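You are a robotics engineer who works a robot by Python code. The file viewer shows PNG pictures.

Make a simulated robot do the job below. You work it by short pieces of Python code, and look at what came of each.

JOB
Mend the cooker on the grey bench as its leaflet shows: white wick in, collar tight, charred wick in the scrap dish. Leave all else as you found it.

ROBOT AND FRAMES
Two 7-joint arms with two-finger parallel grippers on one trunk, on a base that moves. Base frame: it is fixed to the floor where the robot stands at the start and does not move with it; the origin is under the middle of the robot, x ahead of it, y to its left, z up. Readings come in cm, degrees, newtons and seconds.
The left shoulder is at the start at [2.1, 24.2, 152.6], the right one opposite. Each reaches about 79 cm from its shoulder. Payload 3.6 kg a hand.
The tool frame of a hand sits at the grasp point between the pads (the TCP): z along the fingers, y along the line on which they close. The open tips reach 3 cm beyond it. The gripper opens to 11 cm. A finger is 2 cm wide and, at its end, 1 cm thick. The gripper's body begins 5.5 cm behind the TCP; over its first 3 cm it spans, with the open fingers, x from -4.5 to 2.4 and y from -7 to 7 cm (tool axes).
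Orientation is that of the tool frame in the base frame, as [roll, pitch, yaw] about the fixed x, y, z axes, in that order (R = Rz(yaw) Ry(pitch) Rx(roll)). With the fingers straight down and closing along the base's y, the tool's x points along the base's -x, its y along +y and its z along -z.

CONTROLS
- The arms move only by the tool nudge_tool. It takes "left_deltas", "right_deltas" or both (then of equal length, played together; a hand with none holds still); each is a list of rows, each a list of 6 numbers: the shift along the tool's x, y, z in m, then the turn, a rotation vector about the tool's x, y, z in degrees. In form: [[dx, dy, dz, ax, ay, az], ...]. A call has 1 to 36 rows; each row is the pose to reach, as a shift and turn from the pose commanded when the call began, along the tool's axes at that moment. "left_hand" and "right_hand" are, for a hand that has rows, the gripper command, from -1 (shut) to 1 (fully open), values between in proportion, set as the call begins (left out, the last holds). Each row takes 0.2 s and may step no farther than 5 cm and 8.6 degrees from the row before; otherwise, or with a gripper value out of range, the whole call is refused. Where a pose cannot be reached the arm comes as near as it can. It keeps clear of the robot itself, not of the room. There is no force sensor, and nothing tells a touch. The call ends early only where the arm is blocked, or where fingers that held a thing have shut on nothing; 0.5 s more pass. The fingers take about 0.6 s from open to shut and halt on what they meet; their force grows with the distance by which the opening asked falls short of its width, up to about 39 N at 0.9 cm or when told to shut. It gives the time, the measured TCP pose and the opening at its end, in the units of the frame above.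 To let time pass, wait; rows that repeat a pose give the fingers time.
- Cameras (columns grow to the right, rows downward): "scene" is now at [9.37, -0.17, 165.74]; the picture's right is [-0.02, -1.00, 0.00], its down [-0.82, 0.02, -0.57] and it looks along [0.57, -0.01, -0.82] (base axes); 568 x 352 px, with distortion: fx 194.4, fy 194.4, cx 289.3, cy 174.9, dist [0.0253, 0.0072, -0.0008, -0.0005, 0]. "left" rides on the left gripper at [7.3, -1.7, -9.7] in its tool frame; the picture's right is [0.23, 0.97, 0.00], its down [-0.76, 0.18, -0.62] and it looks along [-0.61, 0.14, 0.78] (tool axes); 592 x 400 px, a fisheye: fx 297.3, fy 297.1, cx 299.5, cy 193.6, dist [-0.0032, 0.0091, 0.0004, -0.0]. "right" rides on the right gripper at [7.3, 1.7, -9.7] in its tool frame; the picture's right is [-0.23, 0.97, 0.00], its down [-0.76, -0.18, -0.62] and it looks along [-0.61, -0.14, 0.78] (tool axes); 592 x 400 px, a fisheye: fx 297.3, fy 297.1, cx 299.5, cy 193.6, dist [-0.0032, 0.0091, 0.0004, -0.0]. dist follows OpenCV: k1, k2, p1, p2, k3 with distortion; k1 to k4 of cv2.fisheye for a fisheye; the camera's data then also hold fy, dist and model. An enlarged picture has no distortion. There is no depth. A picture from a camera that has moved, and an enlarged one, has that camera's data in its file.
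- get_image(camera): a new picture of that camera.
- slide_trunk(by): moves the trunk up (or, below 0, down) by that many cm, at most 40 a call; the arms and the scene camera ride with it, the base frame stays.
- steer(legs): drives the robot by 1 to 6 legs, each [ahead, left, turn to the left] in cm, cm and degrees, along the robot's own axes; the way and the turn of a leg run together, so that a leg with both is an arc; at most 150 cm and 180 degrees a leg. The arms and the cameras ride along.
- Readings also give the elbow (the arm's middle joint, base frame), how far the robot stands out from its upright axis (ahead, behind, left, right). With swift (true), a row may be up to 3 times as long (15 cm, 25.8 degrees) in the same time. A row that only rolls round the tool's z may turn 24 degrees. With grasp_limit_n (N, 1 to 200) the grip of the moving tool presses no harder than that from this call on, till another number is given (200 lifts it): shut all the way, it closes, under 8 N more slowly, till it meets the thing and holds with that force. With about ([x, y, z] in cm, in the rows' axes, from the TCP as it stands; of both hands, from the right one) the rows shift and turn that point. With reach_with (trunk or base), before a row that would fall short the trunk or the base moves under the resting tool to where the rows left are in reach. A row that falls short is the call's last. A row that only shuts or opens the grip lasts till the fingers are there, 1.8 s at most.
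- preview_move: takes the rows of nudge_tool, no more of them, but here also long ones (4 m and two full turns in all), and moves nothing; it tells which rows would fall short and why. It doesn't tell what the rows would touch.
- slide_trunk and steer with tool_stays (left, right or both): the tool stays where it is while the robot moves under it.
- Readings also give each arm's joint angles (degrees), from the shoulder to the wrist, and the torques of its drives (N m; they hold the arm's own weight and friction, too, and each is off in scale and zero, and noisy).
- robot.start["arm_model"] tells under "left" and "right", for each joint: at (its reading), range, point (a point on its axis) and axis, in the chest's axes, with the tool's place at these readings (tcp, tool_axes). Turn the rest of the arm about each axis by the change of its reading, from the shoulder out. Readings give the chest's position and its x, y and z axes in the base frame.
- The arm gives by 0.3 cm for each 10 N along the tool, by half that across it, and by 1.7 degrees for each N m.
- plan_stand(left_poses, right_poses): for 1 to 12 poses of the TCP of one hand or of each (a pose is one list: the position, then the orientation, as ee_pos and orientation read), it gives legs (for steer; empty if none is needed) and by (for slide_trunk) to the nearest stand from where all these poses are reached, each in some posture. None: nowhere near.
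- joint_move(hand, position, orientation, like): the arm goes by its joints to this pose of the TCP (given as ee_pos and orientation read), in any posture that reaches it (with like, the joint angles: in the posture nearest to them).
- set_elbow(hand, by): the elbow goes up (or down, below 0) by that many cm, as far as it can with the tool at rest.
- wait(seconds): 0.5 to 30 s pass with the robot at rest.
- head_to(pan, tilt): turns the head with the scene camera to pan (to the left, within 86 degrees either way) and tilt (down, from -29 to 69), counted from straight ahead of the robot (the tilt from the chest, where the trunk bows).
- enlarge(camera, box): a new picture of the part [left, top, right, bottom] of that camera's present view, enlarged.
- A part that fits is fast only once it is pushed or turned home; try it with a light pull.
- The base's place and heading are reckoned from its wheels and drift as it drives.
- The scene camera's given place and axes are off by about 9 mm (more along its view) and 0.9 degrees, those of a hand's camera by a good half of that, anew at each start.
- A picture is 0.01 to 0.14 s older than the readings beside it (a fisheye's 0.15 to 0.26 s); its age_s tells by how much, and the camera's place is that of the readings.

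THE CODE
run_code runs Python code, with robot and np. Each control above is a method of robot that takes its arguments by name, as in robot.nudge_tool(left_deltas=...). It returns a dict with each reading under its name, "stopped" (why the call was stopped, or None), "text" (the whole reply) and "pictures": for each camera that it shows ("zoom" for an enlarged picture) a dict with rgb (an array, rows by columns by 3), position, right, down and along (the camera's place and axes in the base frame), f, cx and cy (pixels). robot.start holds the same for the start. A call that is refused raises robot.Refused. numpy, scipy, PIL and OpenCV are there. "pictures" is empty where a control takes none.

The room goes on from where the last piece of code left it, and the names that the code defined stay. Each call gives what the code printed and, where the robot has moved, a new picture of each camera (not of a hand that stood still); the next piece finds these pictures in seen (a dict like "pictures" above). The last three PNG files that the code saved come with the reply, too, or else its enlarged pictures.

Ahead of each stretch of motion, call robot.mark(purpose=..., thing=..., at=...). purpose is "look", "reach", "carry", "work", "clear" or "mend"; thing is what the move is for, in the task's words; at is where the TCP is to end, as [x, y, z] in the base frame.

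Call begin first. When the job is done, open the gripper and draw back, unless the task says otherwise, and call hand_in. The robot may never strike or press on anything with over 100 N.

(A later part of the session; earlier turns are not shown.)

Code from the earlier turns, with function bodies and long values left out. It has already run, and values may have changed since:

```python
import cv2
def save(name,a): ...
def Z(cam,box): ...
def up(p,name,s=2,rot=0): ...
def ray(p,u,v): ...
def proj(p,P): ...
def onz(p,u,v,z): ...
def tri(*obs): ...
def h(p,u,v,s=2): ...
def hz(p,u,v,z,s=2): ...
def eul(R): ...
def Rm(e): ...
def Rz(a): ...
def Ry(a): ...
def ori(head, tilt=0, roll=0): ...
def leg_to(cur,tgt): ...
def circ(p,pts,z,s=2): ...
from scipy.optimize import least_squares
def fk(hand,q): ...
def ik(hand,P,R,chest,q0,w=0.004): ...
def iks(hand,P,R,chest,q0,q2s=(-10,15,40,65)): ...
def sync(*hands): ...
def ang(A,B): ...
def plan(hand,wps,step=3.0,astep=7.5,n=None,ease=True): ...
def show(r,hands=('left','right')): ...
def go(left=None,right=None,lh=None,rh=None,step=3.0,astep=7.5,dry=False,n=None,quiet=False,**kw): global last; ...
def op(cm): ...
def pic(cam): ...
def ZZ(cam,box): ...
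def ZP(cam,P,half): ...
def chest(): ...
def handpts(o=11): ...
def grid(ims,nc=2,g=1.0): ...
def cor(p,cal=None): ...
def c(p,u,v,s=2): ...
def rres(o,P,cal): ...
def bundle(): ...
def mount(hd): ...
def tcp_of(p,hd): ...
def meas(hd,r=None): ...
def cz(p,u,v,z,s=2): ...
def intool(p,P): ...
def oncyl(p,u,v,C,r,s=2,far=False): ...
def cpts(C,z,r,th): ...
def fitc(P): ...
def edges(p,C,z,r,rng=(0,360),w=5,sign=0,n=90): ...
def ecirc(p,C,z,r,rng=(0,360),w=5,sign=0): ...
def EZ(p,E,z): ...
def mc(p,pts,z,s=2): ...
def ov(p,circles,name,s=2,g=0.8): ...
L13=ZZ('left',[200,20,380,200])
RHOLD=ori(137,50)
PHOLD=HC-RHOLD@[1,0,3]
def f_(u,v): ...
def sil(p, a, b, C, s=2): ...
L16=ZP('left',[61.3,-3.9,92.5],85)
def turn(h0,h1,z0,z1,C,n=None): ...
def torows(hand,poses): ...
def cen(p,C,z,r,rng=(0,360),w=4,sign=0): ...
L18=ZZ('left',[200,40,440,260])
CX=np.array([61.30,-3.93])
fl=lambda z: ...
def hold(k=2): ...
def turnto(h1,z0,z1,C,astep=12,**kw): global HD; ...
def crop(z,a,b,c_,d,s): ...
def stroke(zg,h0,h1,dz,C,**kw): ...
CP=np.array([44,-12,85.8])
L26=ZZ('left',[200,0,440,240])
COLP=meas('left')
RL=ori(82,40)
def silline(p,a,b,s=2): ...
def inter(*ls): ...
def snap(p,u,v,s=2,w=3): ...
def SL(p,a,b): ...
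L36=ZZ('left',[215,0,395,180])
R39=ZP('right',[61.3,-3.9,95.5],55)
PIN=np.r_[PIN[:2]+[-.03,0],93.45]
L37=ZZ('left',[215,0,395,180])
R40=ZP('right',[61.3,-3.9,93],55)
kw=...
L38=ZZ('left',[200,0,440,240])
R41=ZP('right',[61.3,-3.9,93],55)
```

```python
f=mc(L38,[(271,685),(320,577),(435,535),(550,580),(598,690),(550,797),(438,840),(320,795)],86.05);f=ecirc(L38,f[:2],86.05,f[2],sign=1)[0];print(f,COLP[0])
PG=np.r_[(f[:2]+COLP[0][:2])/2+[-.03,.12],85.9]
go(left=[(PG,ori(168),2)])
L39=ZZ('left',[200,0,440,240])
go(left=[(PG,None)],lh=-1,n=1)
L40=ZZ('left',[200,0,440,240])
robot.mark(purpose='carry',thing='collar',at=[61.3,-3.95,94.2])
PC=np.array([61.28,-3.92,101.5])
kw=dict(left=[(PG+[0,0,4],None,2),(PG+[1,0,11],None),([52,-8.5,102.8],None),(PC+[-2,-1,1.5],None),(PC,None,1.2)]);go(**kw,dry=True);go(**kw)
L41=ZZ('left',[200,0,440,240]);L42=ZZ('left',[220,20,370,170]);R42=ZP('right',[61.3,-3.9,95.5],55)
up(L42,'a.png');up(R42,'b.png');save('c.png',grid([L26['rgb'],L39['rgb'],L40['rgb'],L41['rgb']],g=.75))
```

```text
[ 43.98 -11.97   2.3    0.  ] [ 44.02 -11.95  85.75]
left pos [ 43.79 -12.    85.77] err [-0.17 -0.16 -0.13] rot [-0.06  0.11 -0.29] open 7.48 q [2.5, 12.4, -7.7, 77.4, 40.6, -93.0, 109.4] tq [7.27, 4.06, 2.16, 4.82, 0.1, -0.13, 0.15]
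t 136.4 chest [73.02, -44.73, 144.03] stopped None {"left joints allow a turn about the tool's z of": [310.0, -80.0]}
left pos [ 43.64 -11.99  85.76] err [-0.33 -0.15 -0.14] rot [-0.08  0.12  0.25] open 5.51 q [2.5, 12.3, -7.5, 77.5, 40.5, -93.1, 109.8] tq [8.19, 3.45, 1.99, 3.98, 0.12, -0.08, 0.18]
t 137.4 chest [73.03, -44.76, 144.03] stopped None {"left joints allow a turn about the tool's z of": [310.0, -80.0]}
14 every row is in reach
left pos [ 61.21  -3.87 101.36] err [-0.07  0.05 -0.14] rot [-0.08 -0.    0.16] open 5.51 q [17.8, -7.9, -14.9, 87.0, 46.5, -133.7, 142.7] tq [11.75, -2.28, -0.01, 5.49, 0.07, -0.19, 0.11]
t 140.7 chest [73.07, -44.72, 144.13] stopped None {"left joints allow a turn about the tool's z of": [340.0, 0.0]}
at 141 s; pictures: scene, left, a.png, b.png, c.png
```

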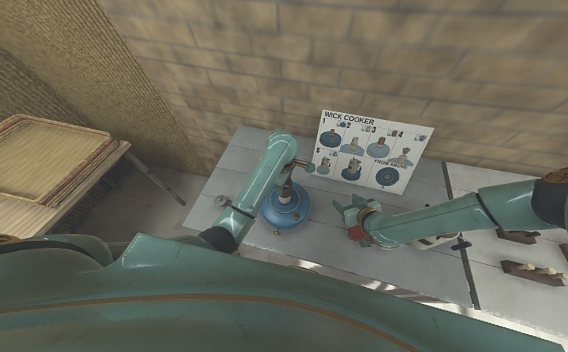

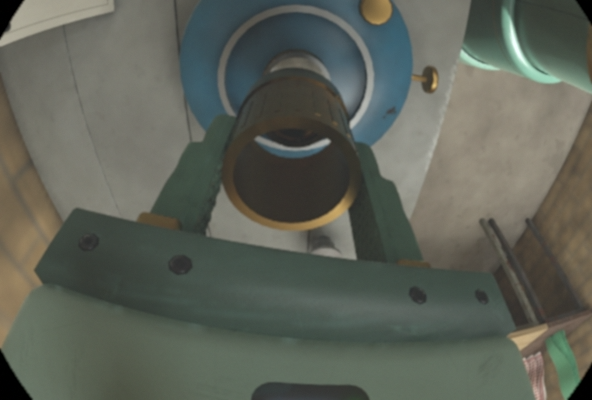

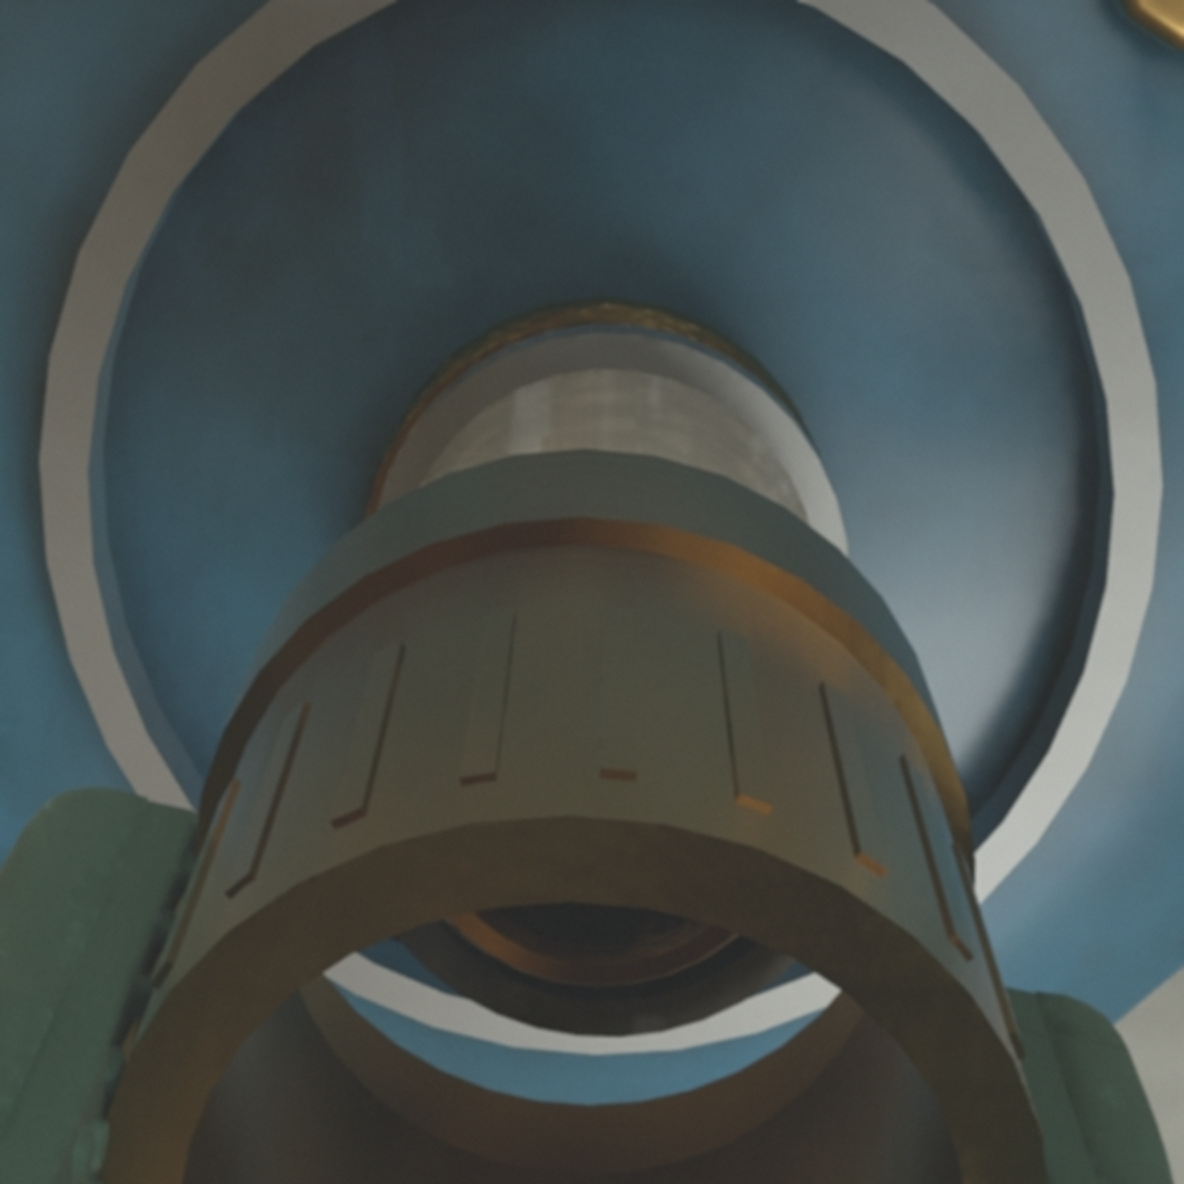

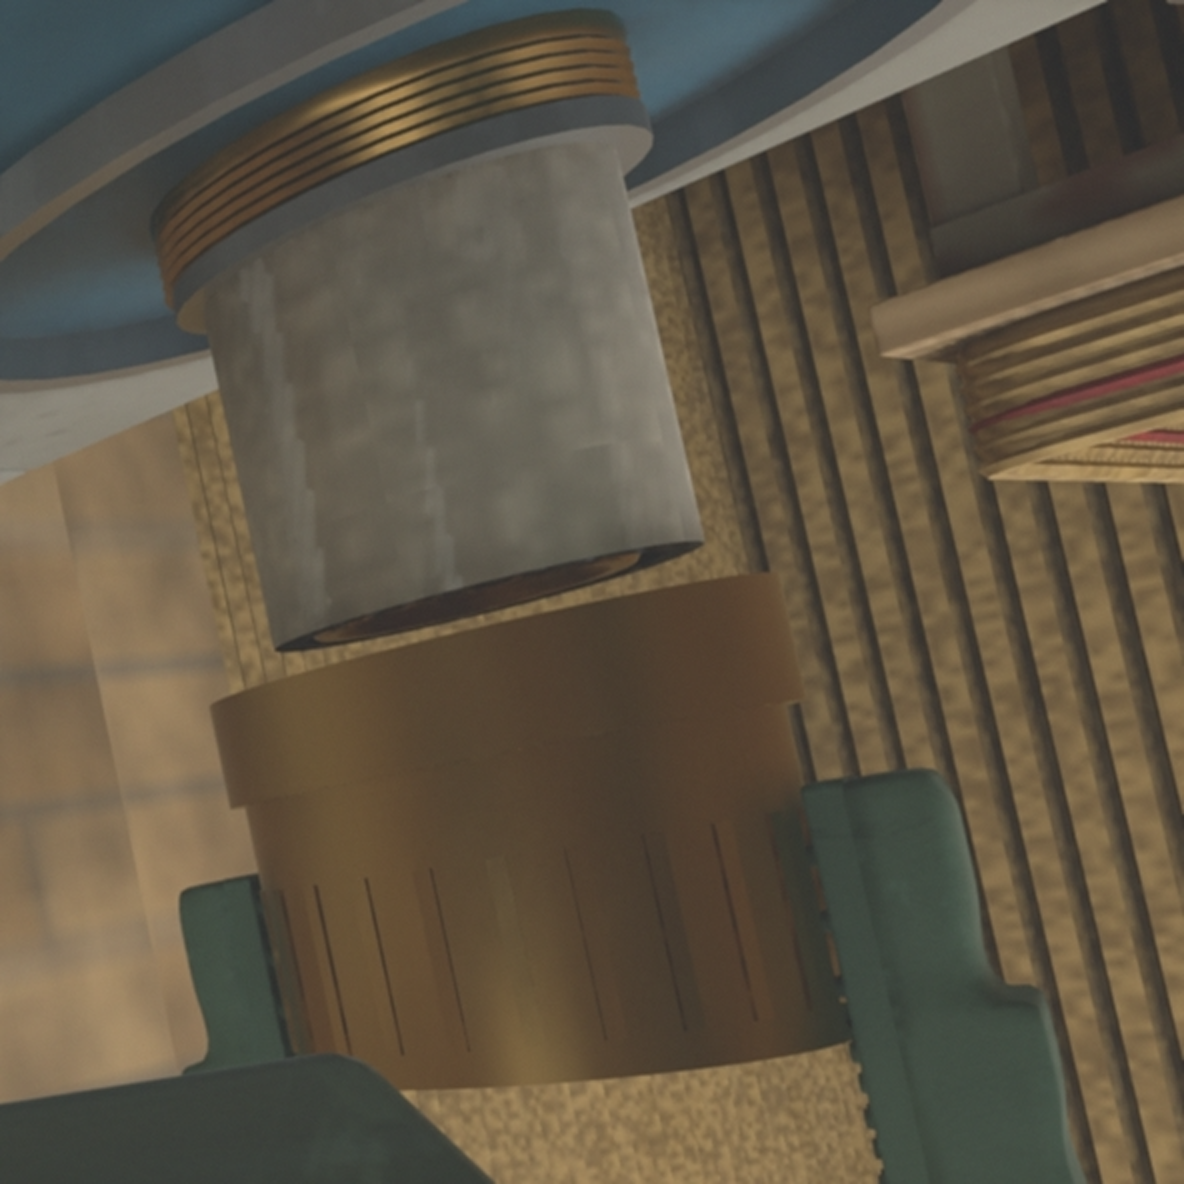

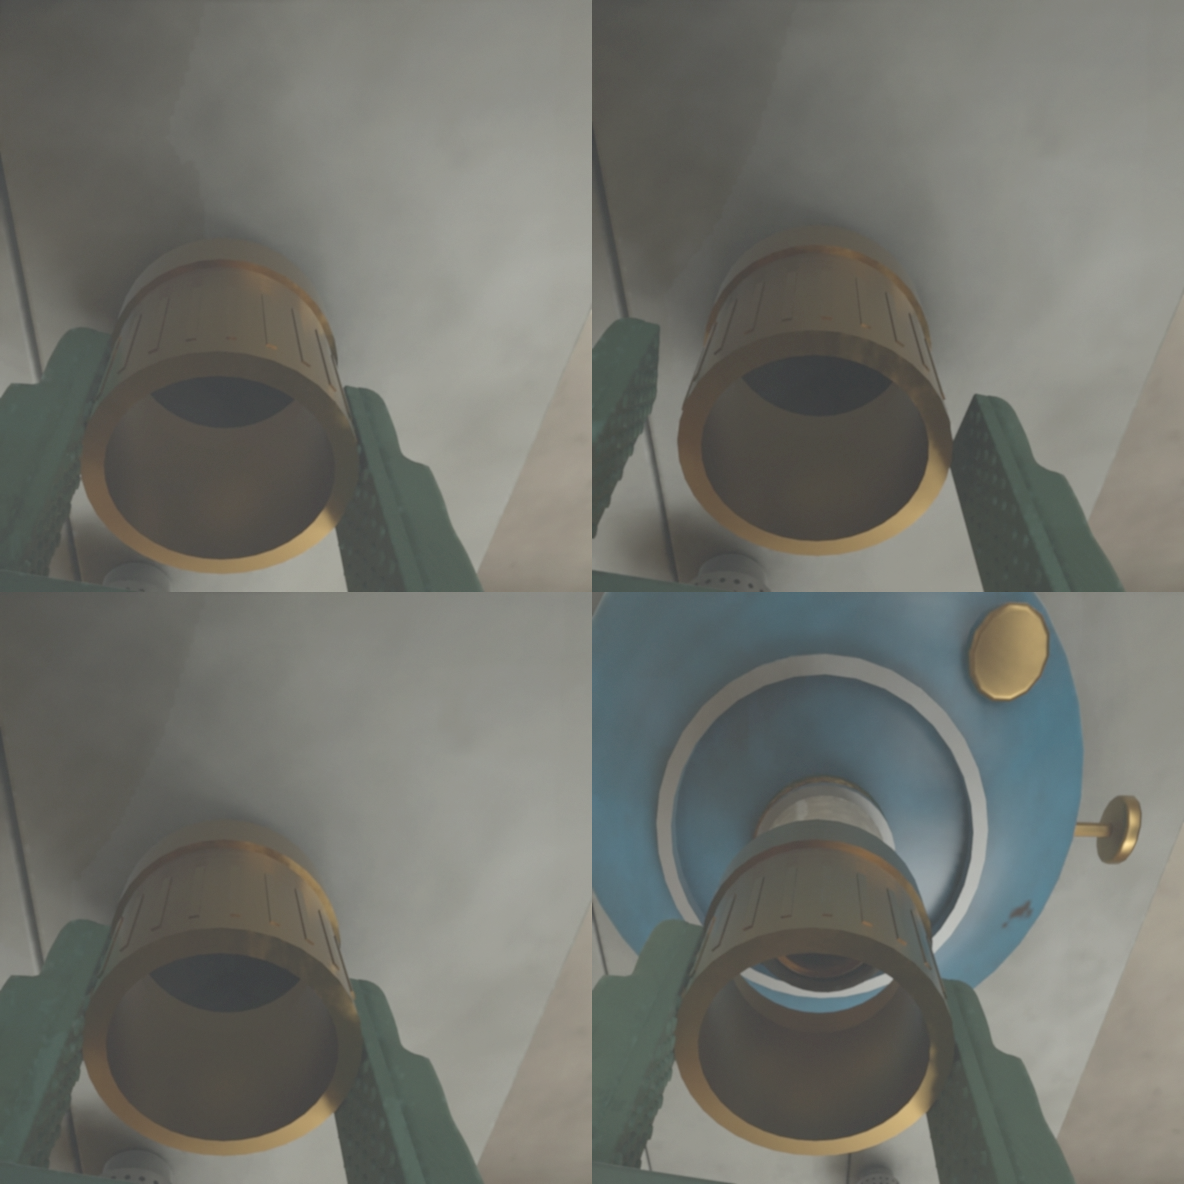

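```python
def byr(p,C,z,r,rk,rng=(0,360),w=5,sign=0):
    f,E=ecirc(p,C,z,r,rng,w,sign);o=cor(p)['position'];return o+(np.r_[f[:2],z]-o)*rk/f[2],f
def chk(p,C,name):
    out={}
    for n,z,r,rng in [('ring',88.8,6.1,(-115,115)),('tube',94.98,1.68,(0,360)),('colout',94.05,2.77,(-110,110))]:
        a=np.degrees(np.arctan2(*(cor(p)['position'][:2]-C)[::-1]));f,E=ecirc(p,C,z,r,(a+rng[0],a+rng[1]),7,0 if n=='colout' else -1);o=cor(p)['position'][:2]
        k=np.linalg.norm(C-o)/np.linalg.norm(f[:2]-o);out[n]=(round(f[2]*k,3),(o+(f[:2]-o)*k).round(2),round(f[3],3))
    print(name,out)
chk(L16,np.array([61.47,-4.08]),'L16');chk(L18,np.array([61.3,-3.93]),'L18');chk(L13,np.array([61.35,-3.93]),'L13')
o=cor(L41)['position']
f=mc(L41,[(106,448),(135,392),(222,361),(310,395),(338,452),(305,518),(222,549),(135,515)],101.7,1);f=ecirc(L41,f[:2],101.7,f[2],w=3)[0];print('col in',f)
g=mc(L42,[(140,1025),(250,915),(400,845),(560,816),(720,840),(880,918),(990,1030),(1040,1140)],101.7);g=ecirc(L41,g[:2],101.7,g[2],w=3)[0];print('col out',g)
k=mc(L42,[(40,465),(128,155),(1085,185),(1162,490),(1125,680),(1000,875),(600,1054),(400,1010),(130,790)],88.8);k=ecirc(L41,k[:2],88.8,k[2],w=3,sign=-1)[0];print('ring',k,ecirc(L42,k[:2],88.8,k[2],w=3,sign=-1)[0])
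print('wick top arc',mc(L42,[(395,940),(470,997),(540,1026),(610,1035),(680,1027),(750,997),(805,962)],95.0))
print('wick foot',mc(L42,[(425,475),(470,415),(540,378),(610,368),(690,385),(760,440),(805,515)],89.5))
print('right view',SL(R42,(264,585),(688,475)),SL(R42,(222,755),(789,640)))
print(sil(R42,snap(R42,264,585),snap(R42,688,475),CX),sil(R42,snap(R42,222,755),snap(R42,789,640),CX))
```

```text
L16 {'ring': (np.float64(6.11), array([61.48, -4.09]), np.float64(0.003)), 'tube': (np.float64(1.704), array([61.49, -4.1 ]), np.float64(0.002)), 'colout': (np.float64(2.829), array([61.49, -4.1 ]), np.float64(0.003))}
L18 {'ring': (np.float64(6.039), array([61.3 , -3.93]), np.float64(0.007)), 'tube': (np.float64(1.679), array([61.3 , -3.93]), np.float64(0.004)), 'colout': (np.float64(2.788), array([61.3 , -3.93]), np.float64(0.004))}
L13 {'ring': (np.float64(6.057), array([61.4 , -3.92]), np.float64(0.005)), 'tube': (np.float64(1.68), array([61.39, -3.92]), np.float64(0.006)), 'colout': (np.float64(2.788), array([61.39, -3.92]), np.float64(0.005))}
col in [61.49 -3.92  2.29  0.  ]
col out [61.49 -3.92  2.76  0.01]
ring [61.27 -3.98  6.08  0.01] [61.26 -3.99  6.08  0.01]
wick top arc [61.5  -4.1   2.4   0.01]
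wick foot [61.29 -4.04  2.23  0.01]
right view (array([ 88.9 , -14.77]), array([-0.93,  0.37]), np.float64(0.07602397002094288)) (array([ 88.9 , -14.77]), array([-0.93,  0.37]), np.float64(0.10031443487691821))
(array([0.01, 0.03]), np.float64(2.25399747017163)) (array([0.08, 0.19]), np.float64(2.9741017023404455))
at 141 s; pictures: none, as the robot has not moved
```

```python
PC=PC+[-.15,-.11,0]
go(left=[(PC+[0,0,-.3],None,.3),(PC+[0,0,-1.6],None,.5)]);PC=PC+[0,0,-1.6]
L43=ZZ('left',[200,0,440,240]);L44=ZZ('left',[240,100,340,200]);R43=ZP('right',[61.3,-3.9,95.5],55)
save('a.png',grid([cv2.resize(L44['rgb'],None,fx=2,fy=2,interpolation=cv2.INTER_CUBIC)],1,.55));up(R43,'b.png')
def colrel(p):
    P,R=p['tcp'];C=(P+R@[.28,0,0])[:2];a=np.degrees(np.arctan2(*(cor(p)['position'][:2]-C)[::-1]))
    c1=byr(p,C,P[2]+.33,2.77,2.788,w=3);c2=byr(p,[61.28,-3.98],88.8,6.07,6.05,(a-115,a+115),5,-1);return c1,c2
print(colrel(L41));print(colrel(L43))
```

```text
left pos [61.06 -3.93 99.49] err [-0.07  0.1  -0.41] rot [-0.09  0.03  0.21] open 5.51 q [17.5, -6.1, -16.5, 84.7, 45.1, -128.5, 140.8] tq [12.16, -2.36, 0.68, 4.95, 0.18, -0.12, 0.12]
t 142.1 chest [73.05, -44.7, 144.12] stopped None {"left joints allow a turn about the tool's z of": [330.0, 0.0]}
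((array([ 61.43,  -3.92, 101.62]), array([61.48, -3.92,  2.77,  0.  ])), (array([61.31, -3.98, 88.91]), array([61.27, -3.98,  6.08,  0.01])))
((array([61.28, -3.98, 99.75]), array([61.33, -3.98,  2.77,  0.  ])), (array([61.15, -3.87, 88.79]), array([61.15, -3.87,  6.05,  0.  ])))
at 142 s; pictures: scene, left, a.png, b.png
```

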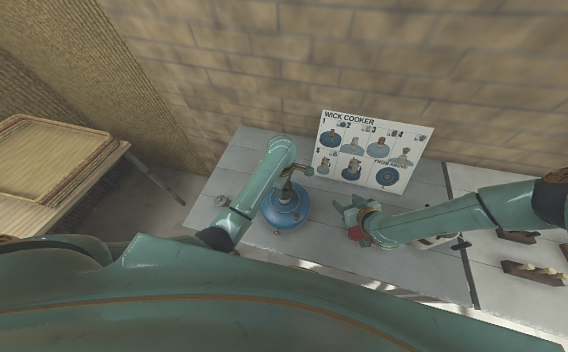

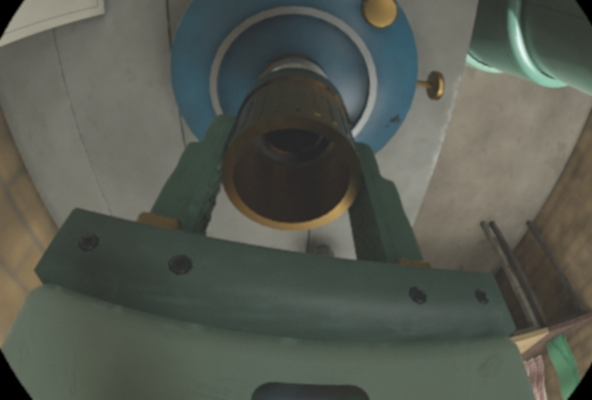

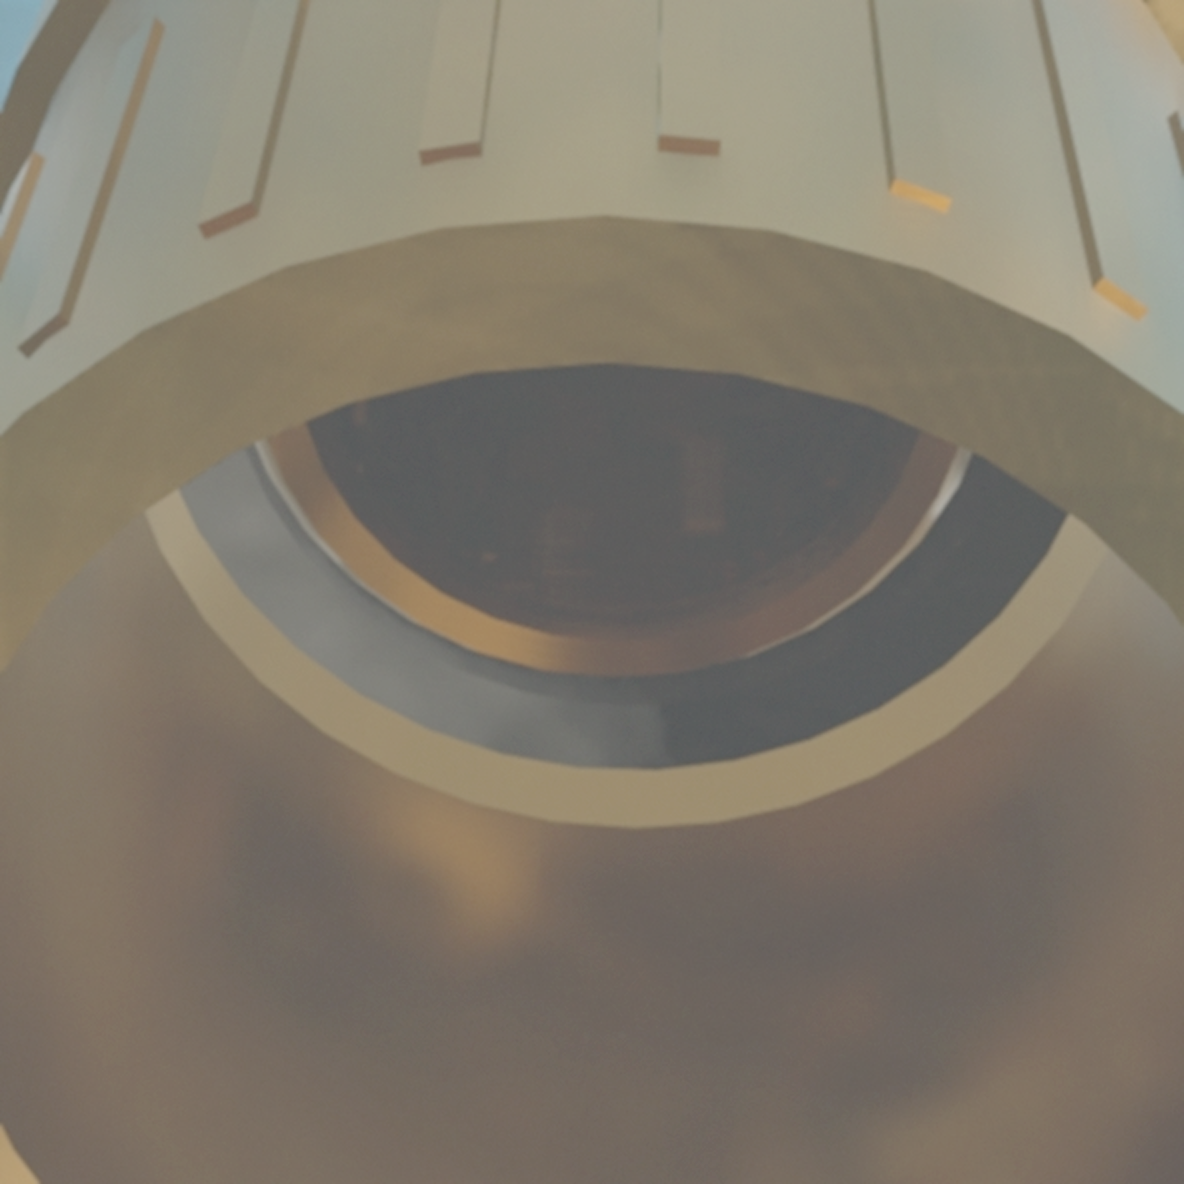

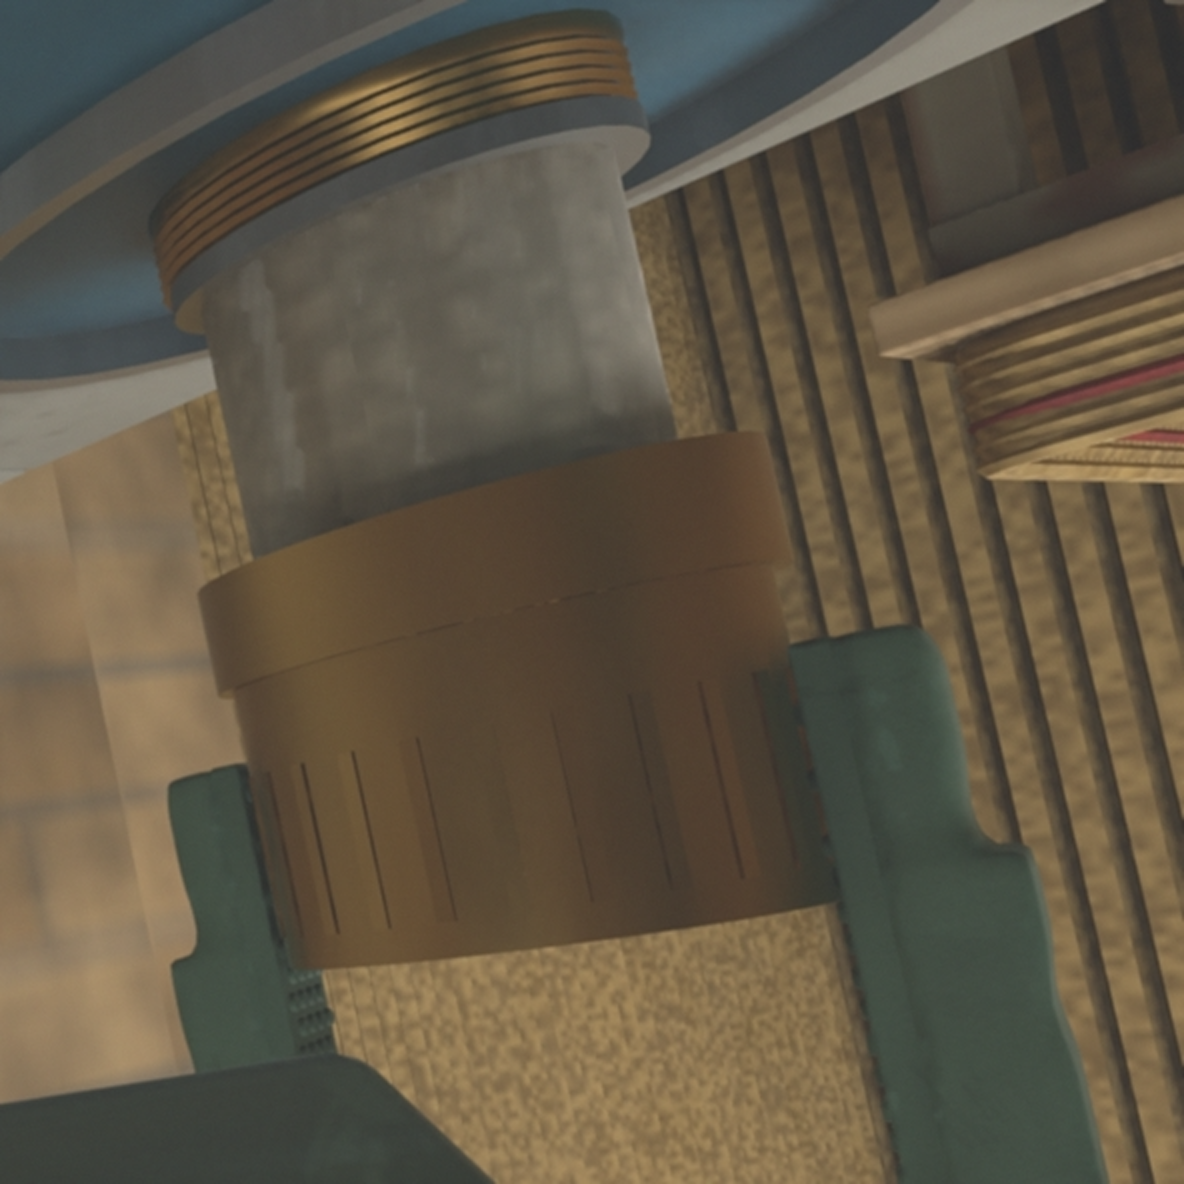

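```python
print(sil(R43,snap(R43,243,510),snap(R43,665,390),CX),sil(R43,snap(R43,209,645),snap(R43,778,500),CX))
PC=PC+[-.1,.08,0]
go(left=[(PC,None,.12),(PC+[0,0,-1.1],None,.35)]);PC=PC+[0,0,-1.1]
L45=ZZ('left',[200,0,440,240]);L46=ZZ('left',[240,100,340,200]);R44=ZP('right',[61.3,-3.9,95.5],55)
save('a.png',grid([L44['rgb'],L46['rgb'],R43['rgb'],R44['rgb']],2,.6));print(colrel(L45))
```

```text
(array([0.02, 0.04]), np.float64(2.254480523446867)) (array([0.02, 0.05]), np.float64(2.989483587121179))
left pos [60.87 -3.76 99.02] err [-0.16  0.19  0.22] rot [-0.12  0.02  0.17] open 5.51 q [18.0, -5.6, -16.7, 83.2, 44.7, -126.6, 139.8] tq [5.06, -2.28, -0.41, 1.11, 0.42, 0.18, 0.24]
t 143.4 chest [73.15, -44.8, 144.23] stopped None {"left joints allow a turn about the tool's z of": [330.0, -10.0]}
((array([61.09, -3.81, 99.28]), array([61.14, -3.81,  2.77,  0.  ])), (array([61.19, -3.91, 88.84]), array([61.17, -3.91,  6.06,  0.01])))
at 143 s; pictures: scene, left, a.png
```

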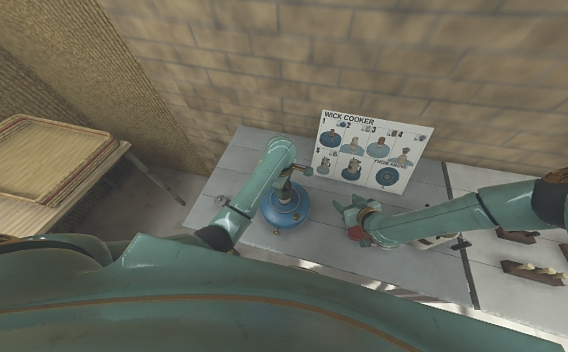

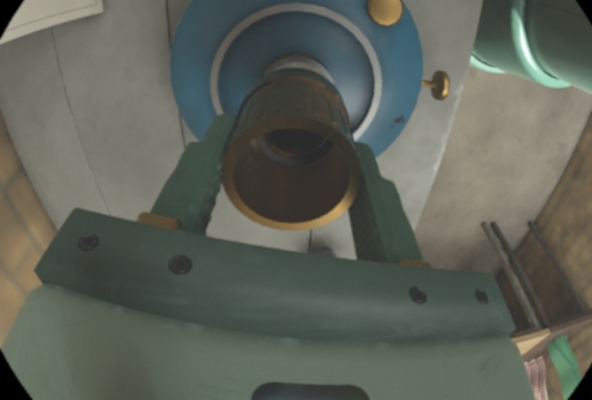

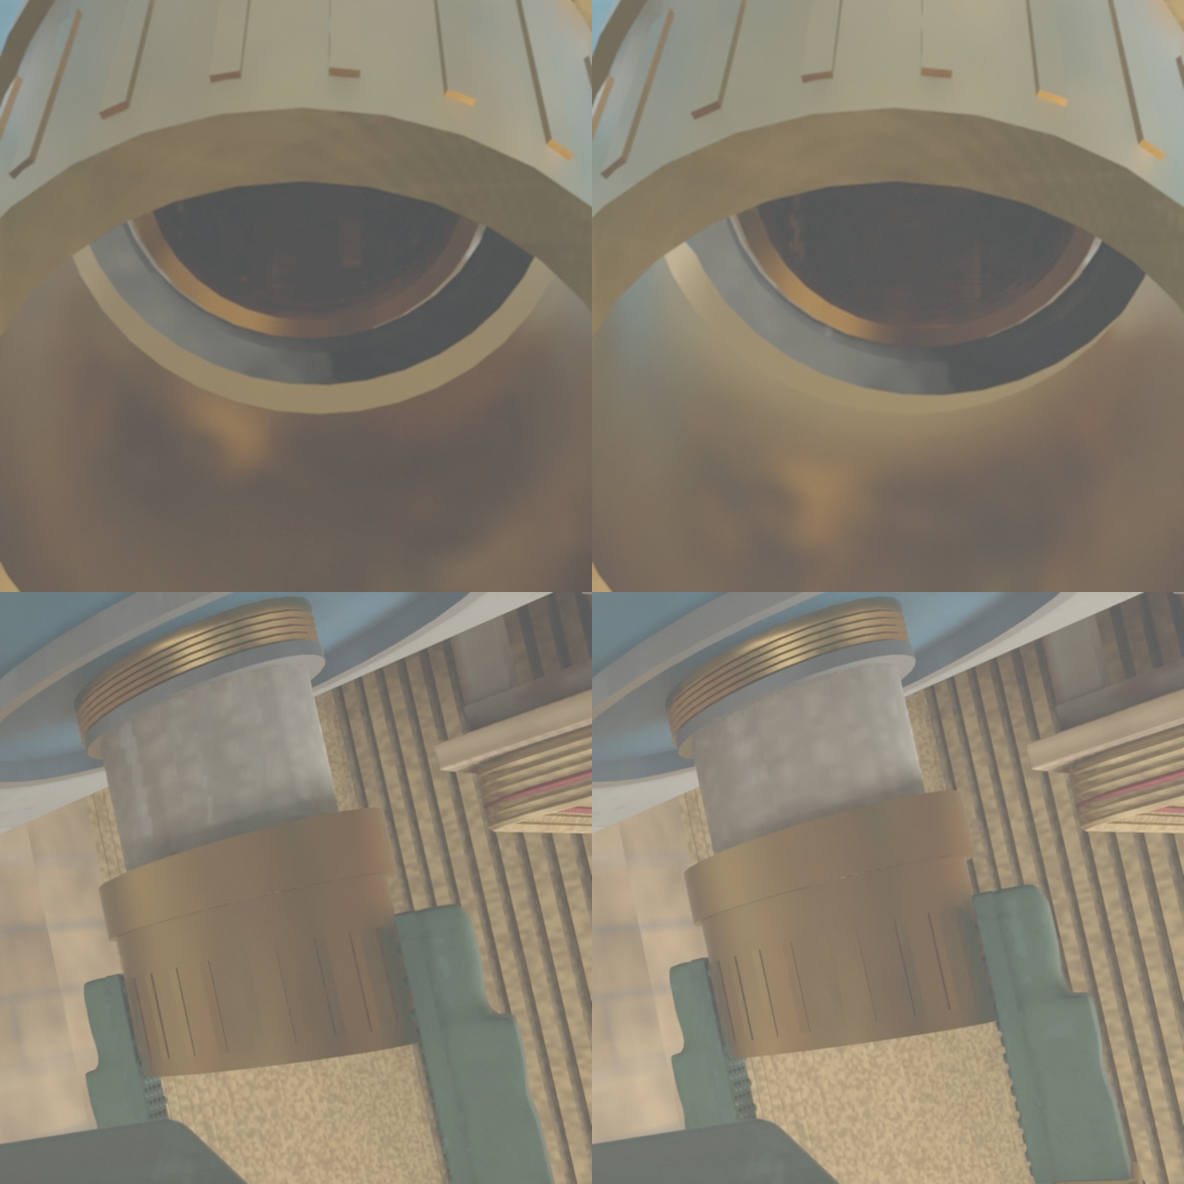

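```python
robot.mark(purpose='work',thing='collar',at=[61.05,-3.9,94.2])
PC=PC+[.1,-.12,.25]
go(left=[(PC+[-.07,.08,.05],None,.3),(PC,None,.06)])
L47=ZZ('left',[200,0,440,240]);L48=ZZ('left',[240,100,340,200]);R45=ZP('right',[61.3,-3.9,95.5],55)
save('a.png',grid([L46['rgb'],L48['rgb'],R44['rgb'],R45['rgb']],2,.6));print(colrel(L47))
```

```text
left pos [61.07 -3.87 99.03] err [-0.06  0.2  -0.02] rot [0.06 0.1  0.18] open 5.51 q [17.8, -5.7, -16.9, 83.5, 44.4, -126.7, 139.9] tq [7.98, -3.64, -0.17, 2.96, 0.73, 0.08, 0.18]
t 144.3 chest [73.04, -44.7, 144.11] stopped None {"left joints allow a turn about the tool's z of": [330.0, -10.0]}
((array([61.29, -3.92, 99.3 ]), array([61.35, -3.92,  2.77,  0.01])), (array([61.38, -3.99, 88.85]), array([61.37, -3.99,  6.07,  0.01])))
at 144 s; pictures: scene, a.png
```

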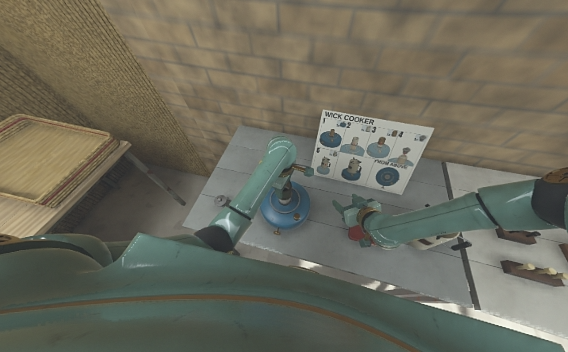

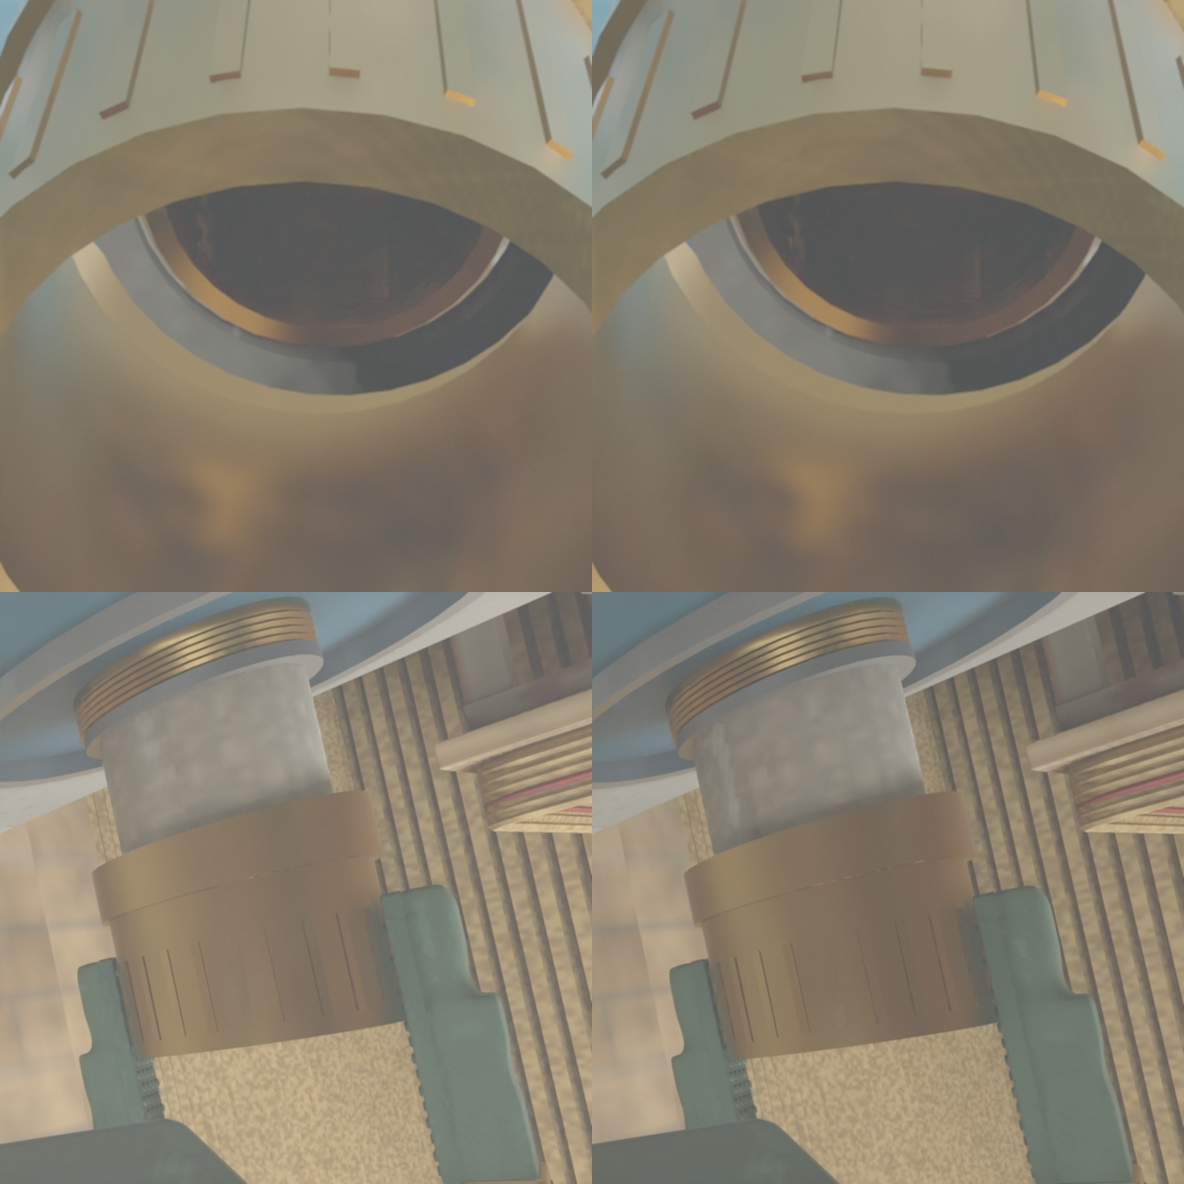

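```python
def arcs(p,wpts):
    o=cor(p)['position']
    def one(pts,z,rk):
        f=mc(p,pts,z,1);q=cor(p)
        def res(x): return [np.linalg.norm(onz(q,u,v,x[2])[:2]-x[:2])-rk for u,v in pts]
        return least_squares(res,[f[0],f[1],z]).x,f
    print('step',one([(74,255),(100,302),(131,341),(196,386),(277,410),(320,413),(400,402),(472,368),(530,315),(553,275)],95.3,2.31))
    print('wick',one(wpts,95,2.24))
arcs(L46,[(95,243),(140,305),(210,358),(290,389),(345,395),(420,385),(490,349),(530,310),(553,275)])
PC=PC+[0,0,.45]
go(left=[(PC,None,.25)])
L49=ZZ('left',[200,0,440,240]);L50=ZZ('left',[240,100,340,200]);R46=ZP('right',[61.3,-3.9,95.5],55)
save('a.png',grid([L48['rgb'],L50['rgb'],R45['rgb'],R46['rgb']],2,.6));print(colrel(L49))
```

```text
step (array([61.02, -3.83, 94.92]), array([61.22, -3.83,  2.24,  0.01]))
wick (array([61.21, -4.  , 94.95]), array([61.23, -4.  ,  2.23,  0.03]))
left pos [61.12 -4.03 99.39] err [-0.01  0.04 -0.11] rot [-0.02  0.05  0.16] open 5.51 q [17.4, -6.1, -16.6, 84.3, 44.6, -127.6, 140.2] tq [12.1, -2.56, 0.54, 4.91, 0.06, -0.21, 0.18]
t 145.3 chest [73.08, -44.68, 144.11] stopped None {"left joints allow a turn about the tool's z of": [330.0, -10.0]}
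((array([61.34, -4.08, 99.65]), array([61.39, -4.08,  2.77,  0.  ])), (array([61.23, -4.05, 89.1 ]), array([61.12, -4.04,  6.14,  0.01])))
at 145 s; pictures: scene, a.png
```

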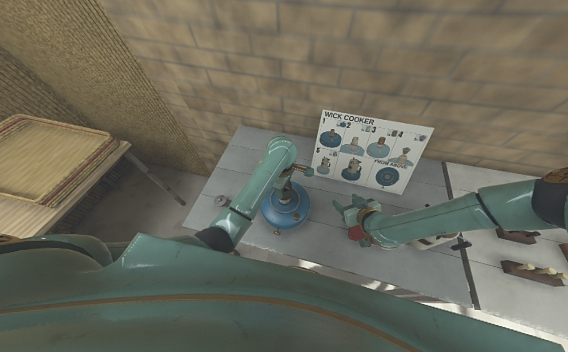

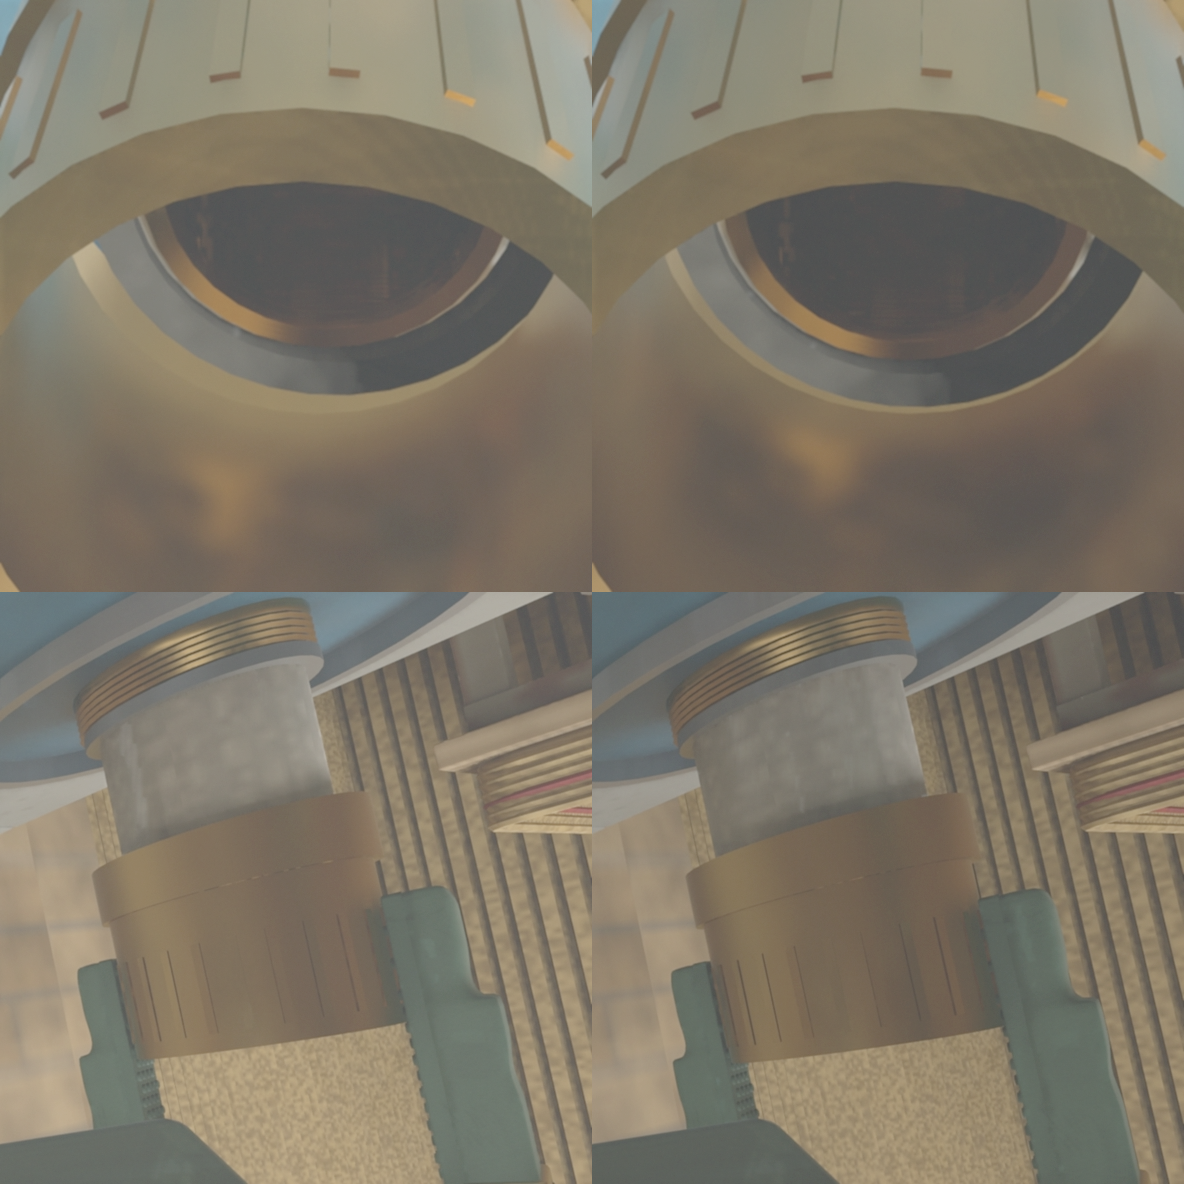

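```python
PC=PC+[-.01,-.08,0]
go(left=[(PC,None,.1),(PC+[0,0,-.6],None,.2)]);PC=PC+[0,0,-.6]
L51=ZZ('left',[200,0,440,240]);L52=ZZ('left',[240,100,340,200]);R47=ZP('right',[61.3,-3.9,95.5],55)
save('a.png',grid([L50['rgb'],L52['rgb'],R46['rgb'],R47['rgb']],2,.6));print(colrel(L51))
```

```text
left pos [61.06 -4.18 98.53] err [-0.06 -0.03 -0.37] rot [-0.11  0.08  0.19] open 5.51 q [17.3, -5.4, -17.3, 83.2, 43.9, -125.3, 139.5] tq [11.42, -2.57, 0.73, 5.48, 0.21, -0.24, 0.12]
t 146.6 chest [73.08, -44.69, 144.11] stopped None {"left joints allow a turn about the tool's z of": [330.0, -10.0]}
((array([61.28, -4.23, 98.79]), array([61.33, -4.23,  2.77,  0.  ])), (array([61.18, -4.07, 88.81]), array([61.17, -4.07,  6.05,  0.01])))
at 147 s; pictures: scene, left, a.png
```

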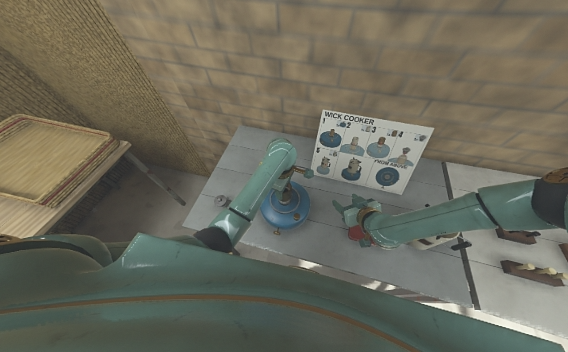

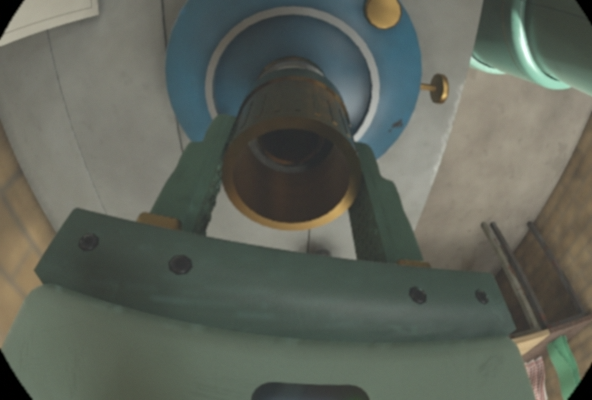

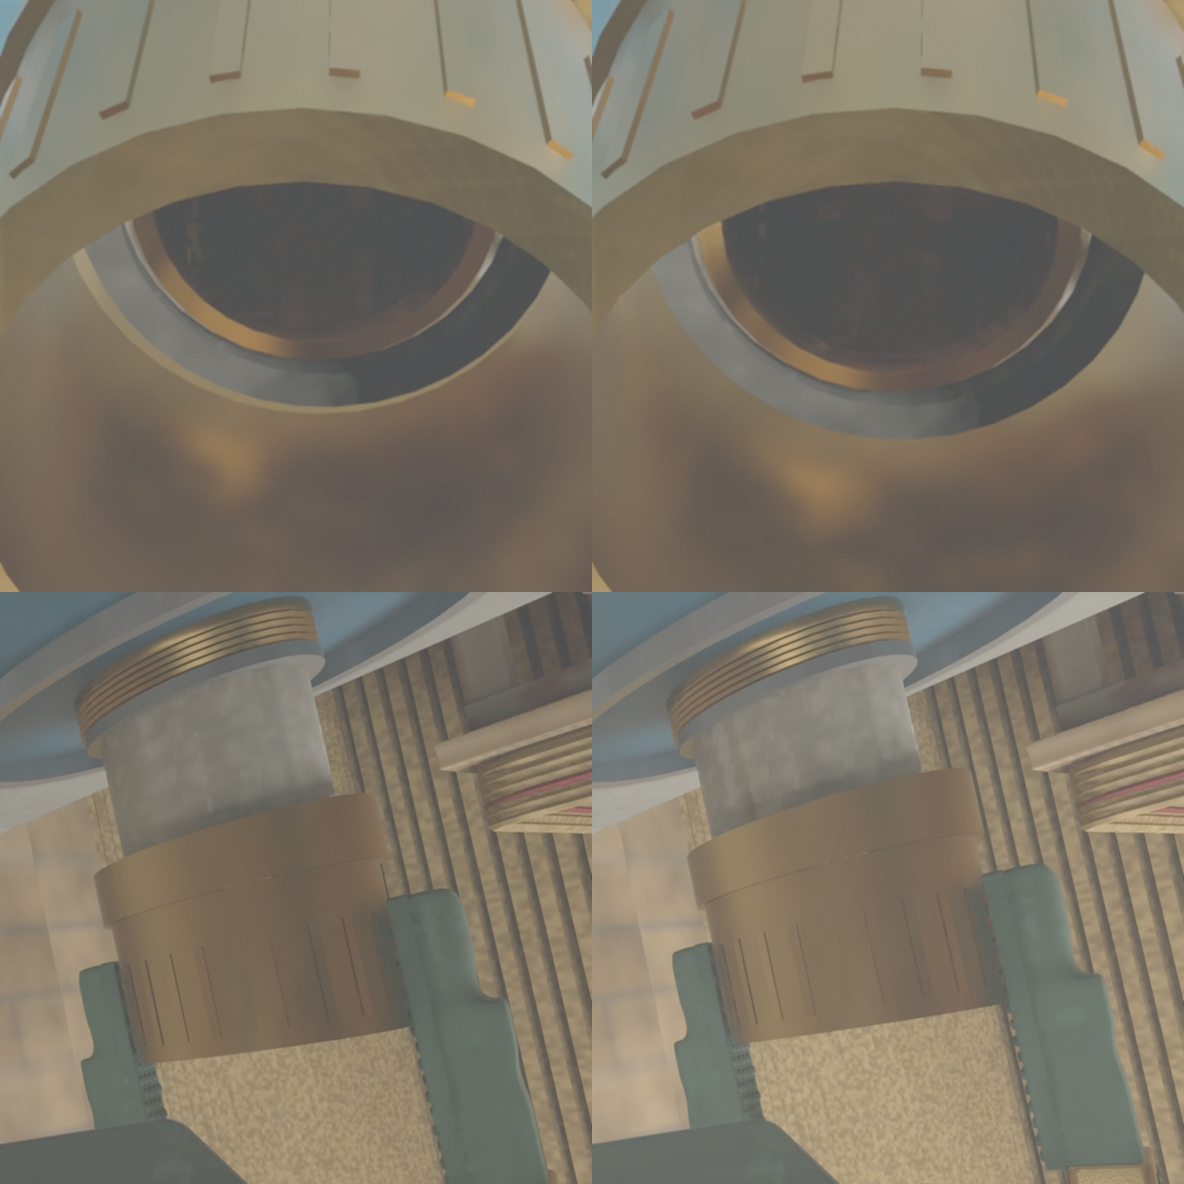

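```python
PC=np.r_[PC[:2]+[-.04,.09],95.6]
kw=dict(left=[(PC,None,.5)],right=[([76,-9.5,96],ori(133,50)),(PHOLD+[0,0,1.5],RHOLD,2)]);go(**kw,dry=True)
```

```text
9 every row is in reach
at 147 s; pictures: scene
```

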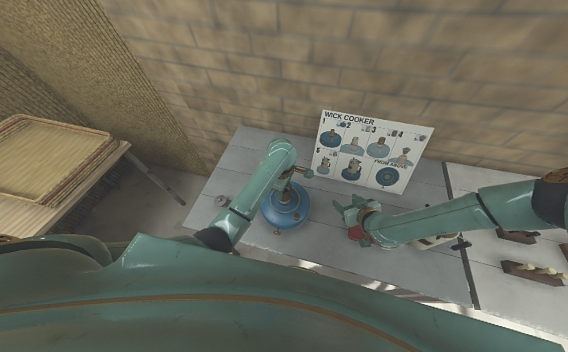

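```python
go(**kw,rh=op(5.2))
L53=ZZ('left',[200,0,440,240]);R48=ZZ('right',[200,0,440,240]);print(colrel(L53))
up(R48,'a.png',2,2);up(L53,'b.png')
```

```text
left pos [61.23 -3.98 95.34] err [ 0.15  0.08 -0.26] rot [-0.09  0.04  0.07] open 5.51 q [18.0, -3.4, -20.1, 76.9, 41.2, -115.7, 136.2] tq [12.05, -2.03, 1.08, 5.2, 0.13, -0.22, 0.17]
right pos [ 67.74 -10.07  91.64] err [ 0.06 -0.16 -0.11] rot [ 0.07  0.12 -0.26] open 5.21 q [52.9, 9.5, -125.2, 80.4, 145.3, 46.4, -85.7] tq [11.39, -0.85, 3.16, 2.53, -0.23, -0.05, -0.32]
t 148.9 chest [73.07, -44.68, 144.08] stopped None {"left joints allow a turn about the tool's z of": [330.0, -20.0], "right joints allow a turn about the tool's z of": [320.0, -100.0]}
((array([61.44, -4.03, 95.59]), array([61.5 , -4.03,  2.77,  0.  ])), (array([61.36, -3.9 , 88.83]), array([61.35, -3.9 ,  6.06,  0.01])))
at 149 s; pictures: scene, right, left, a.png, b.png
```

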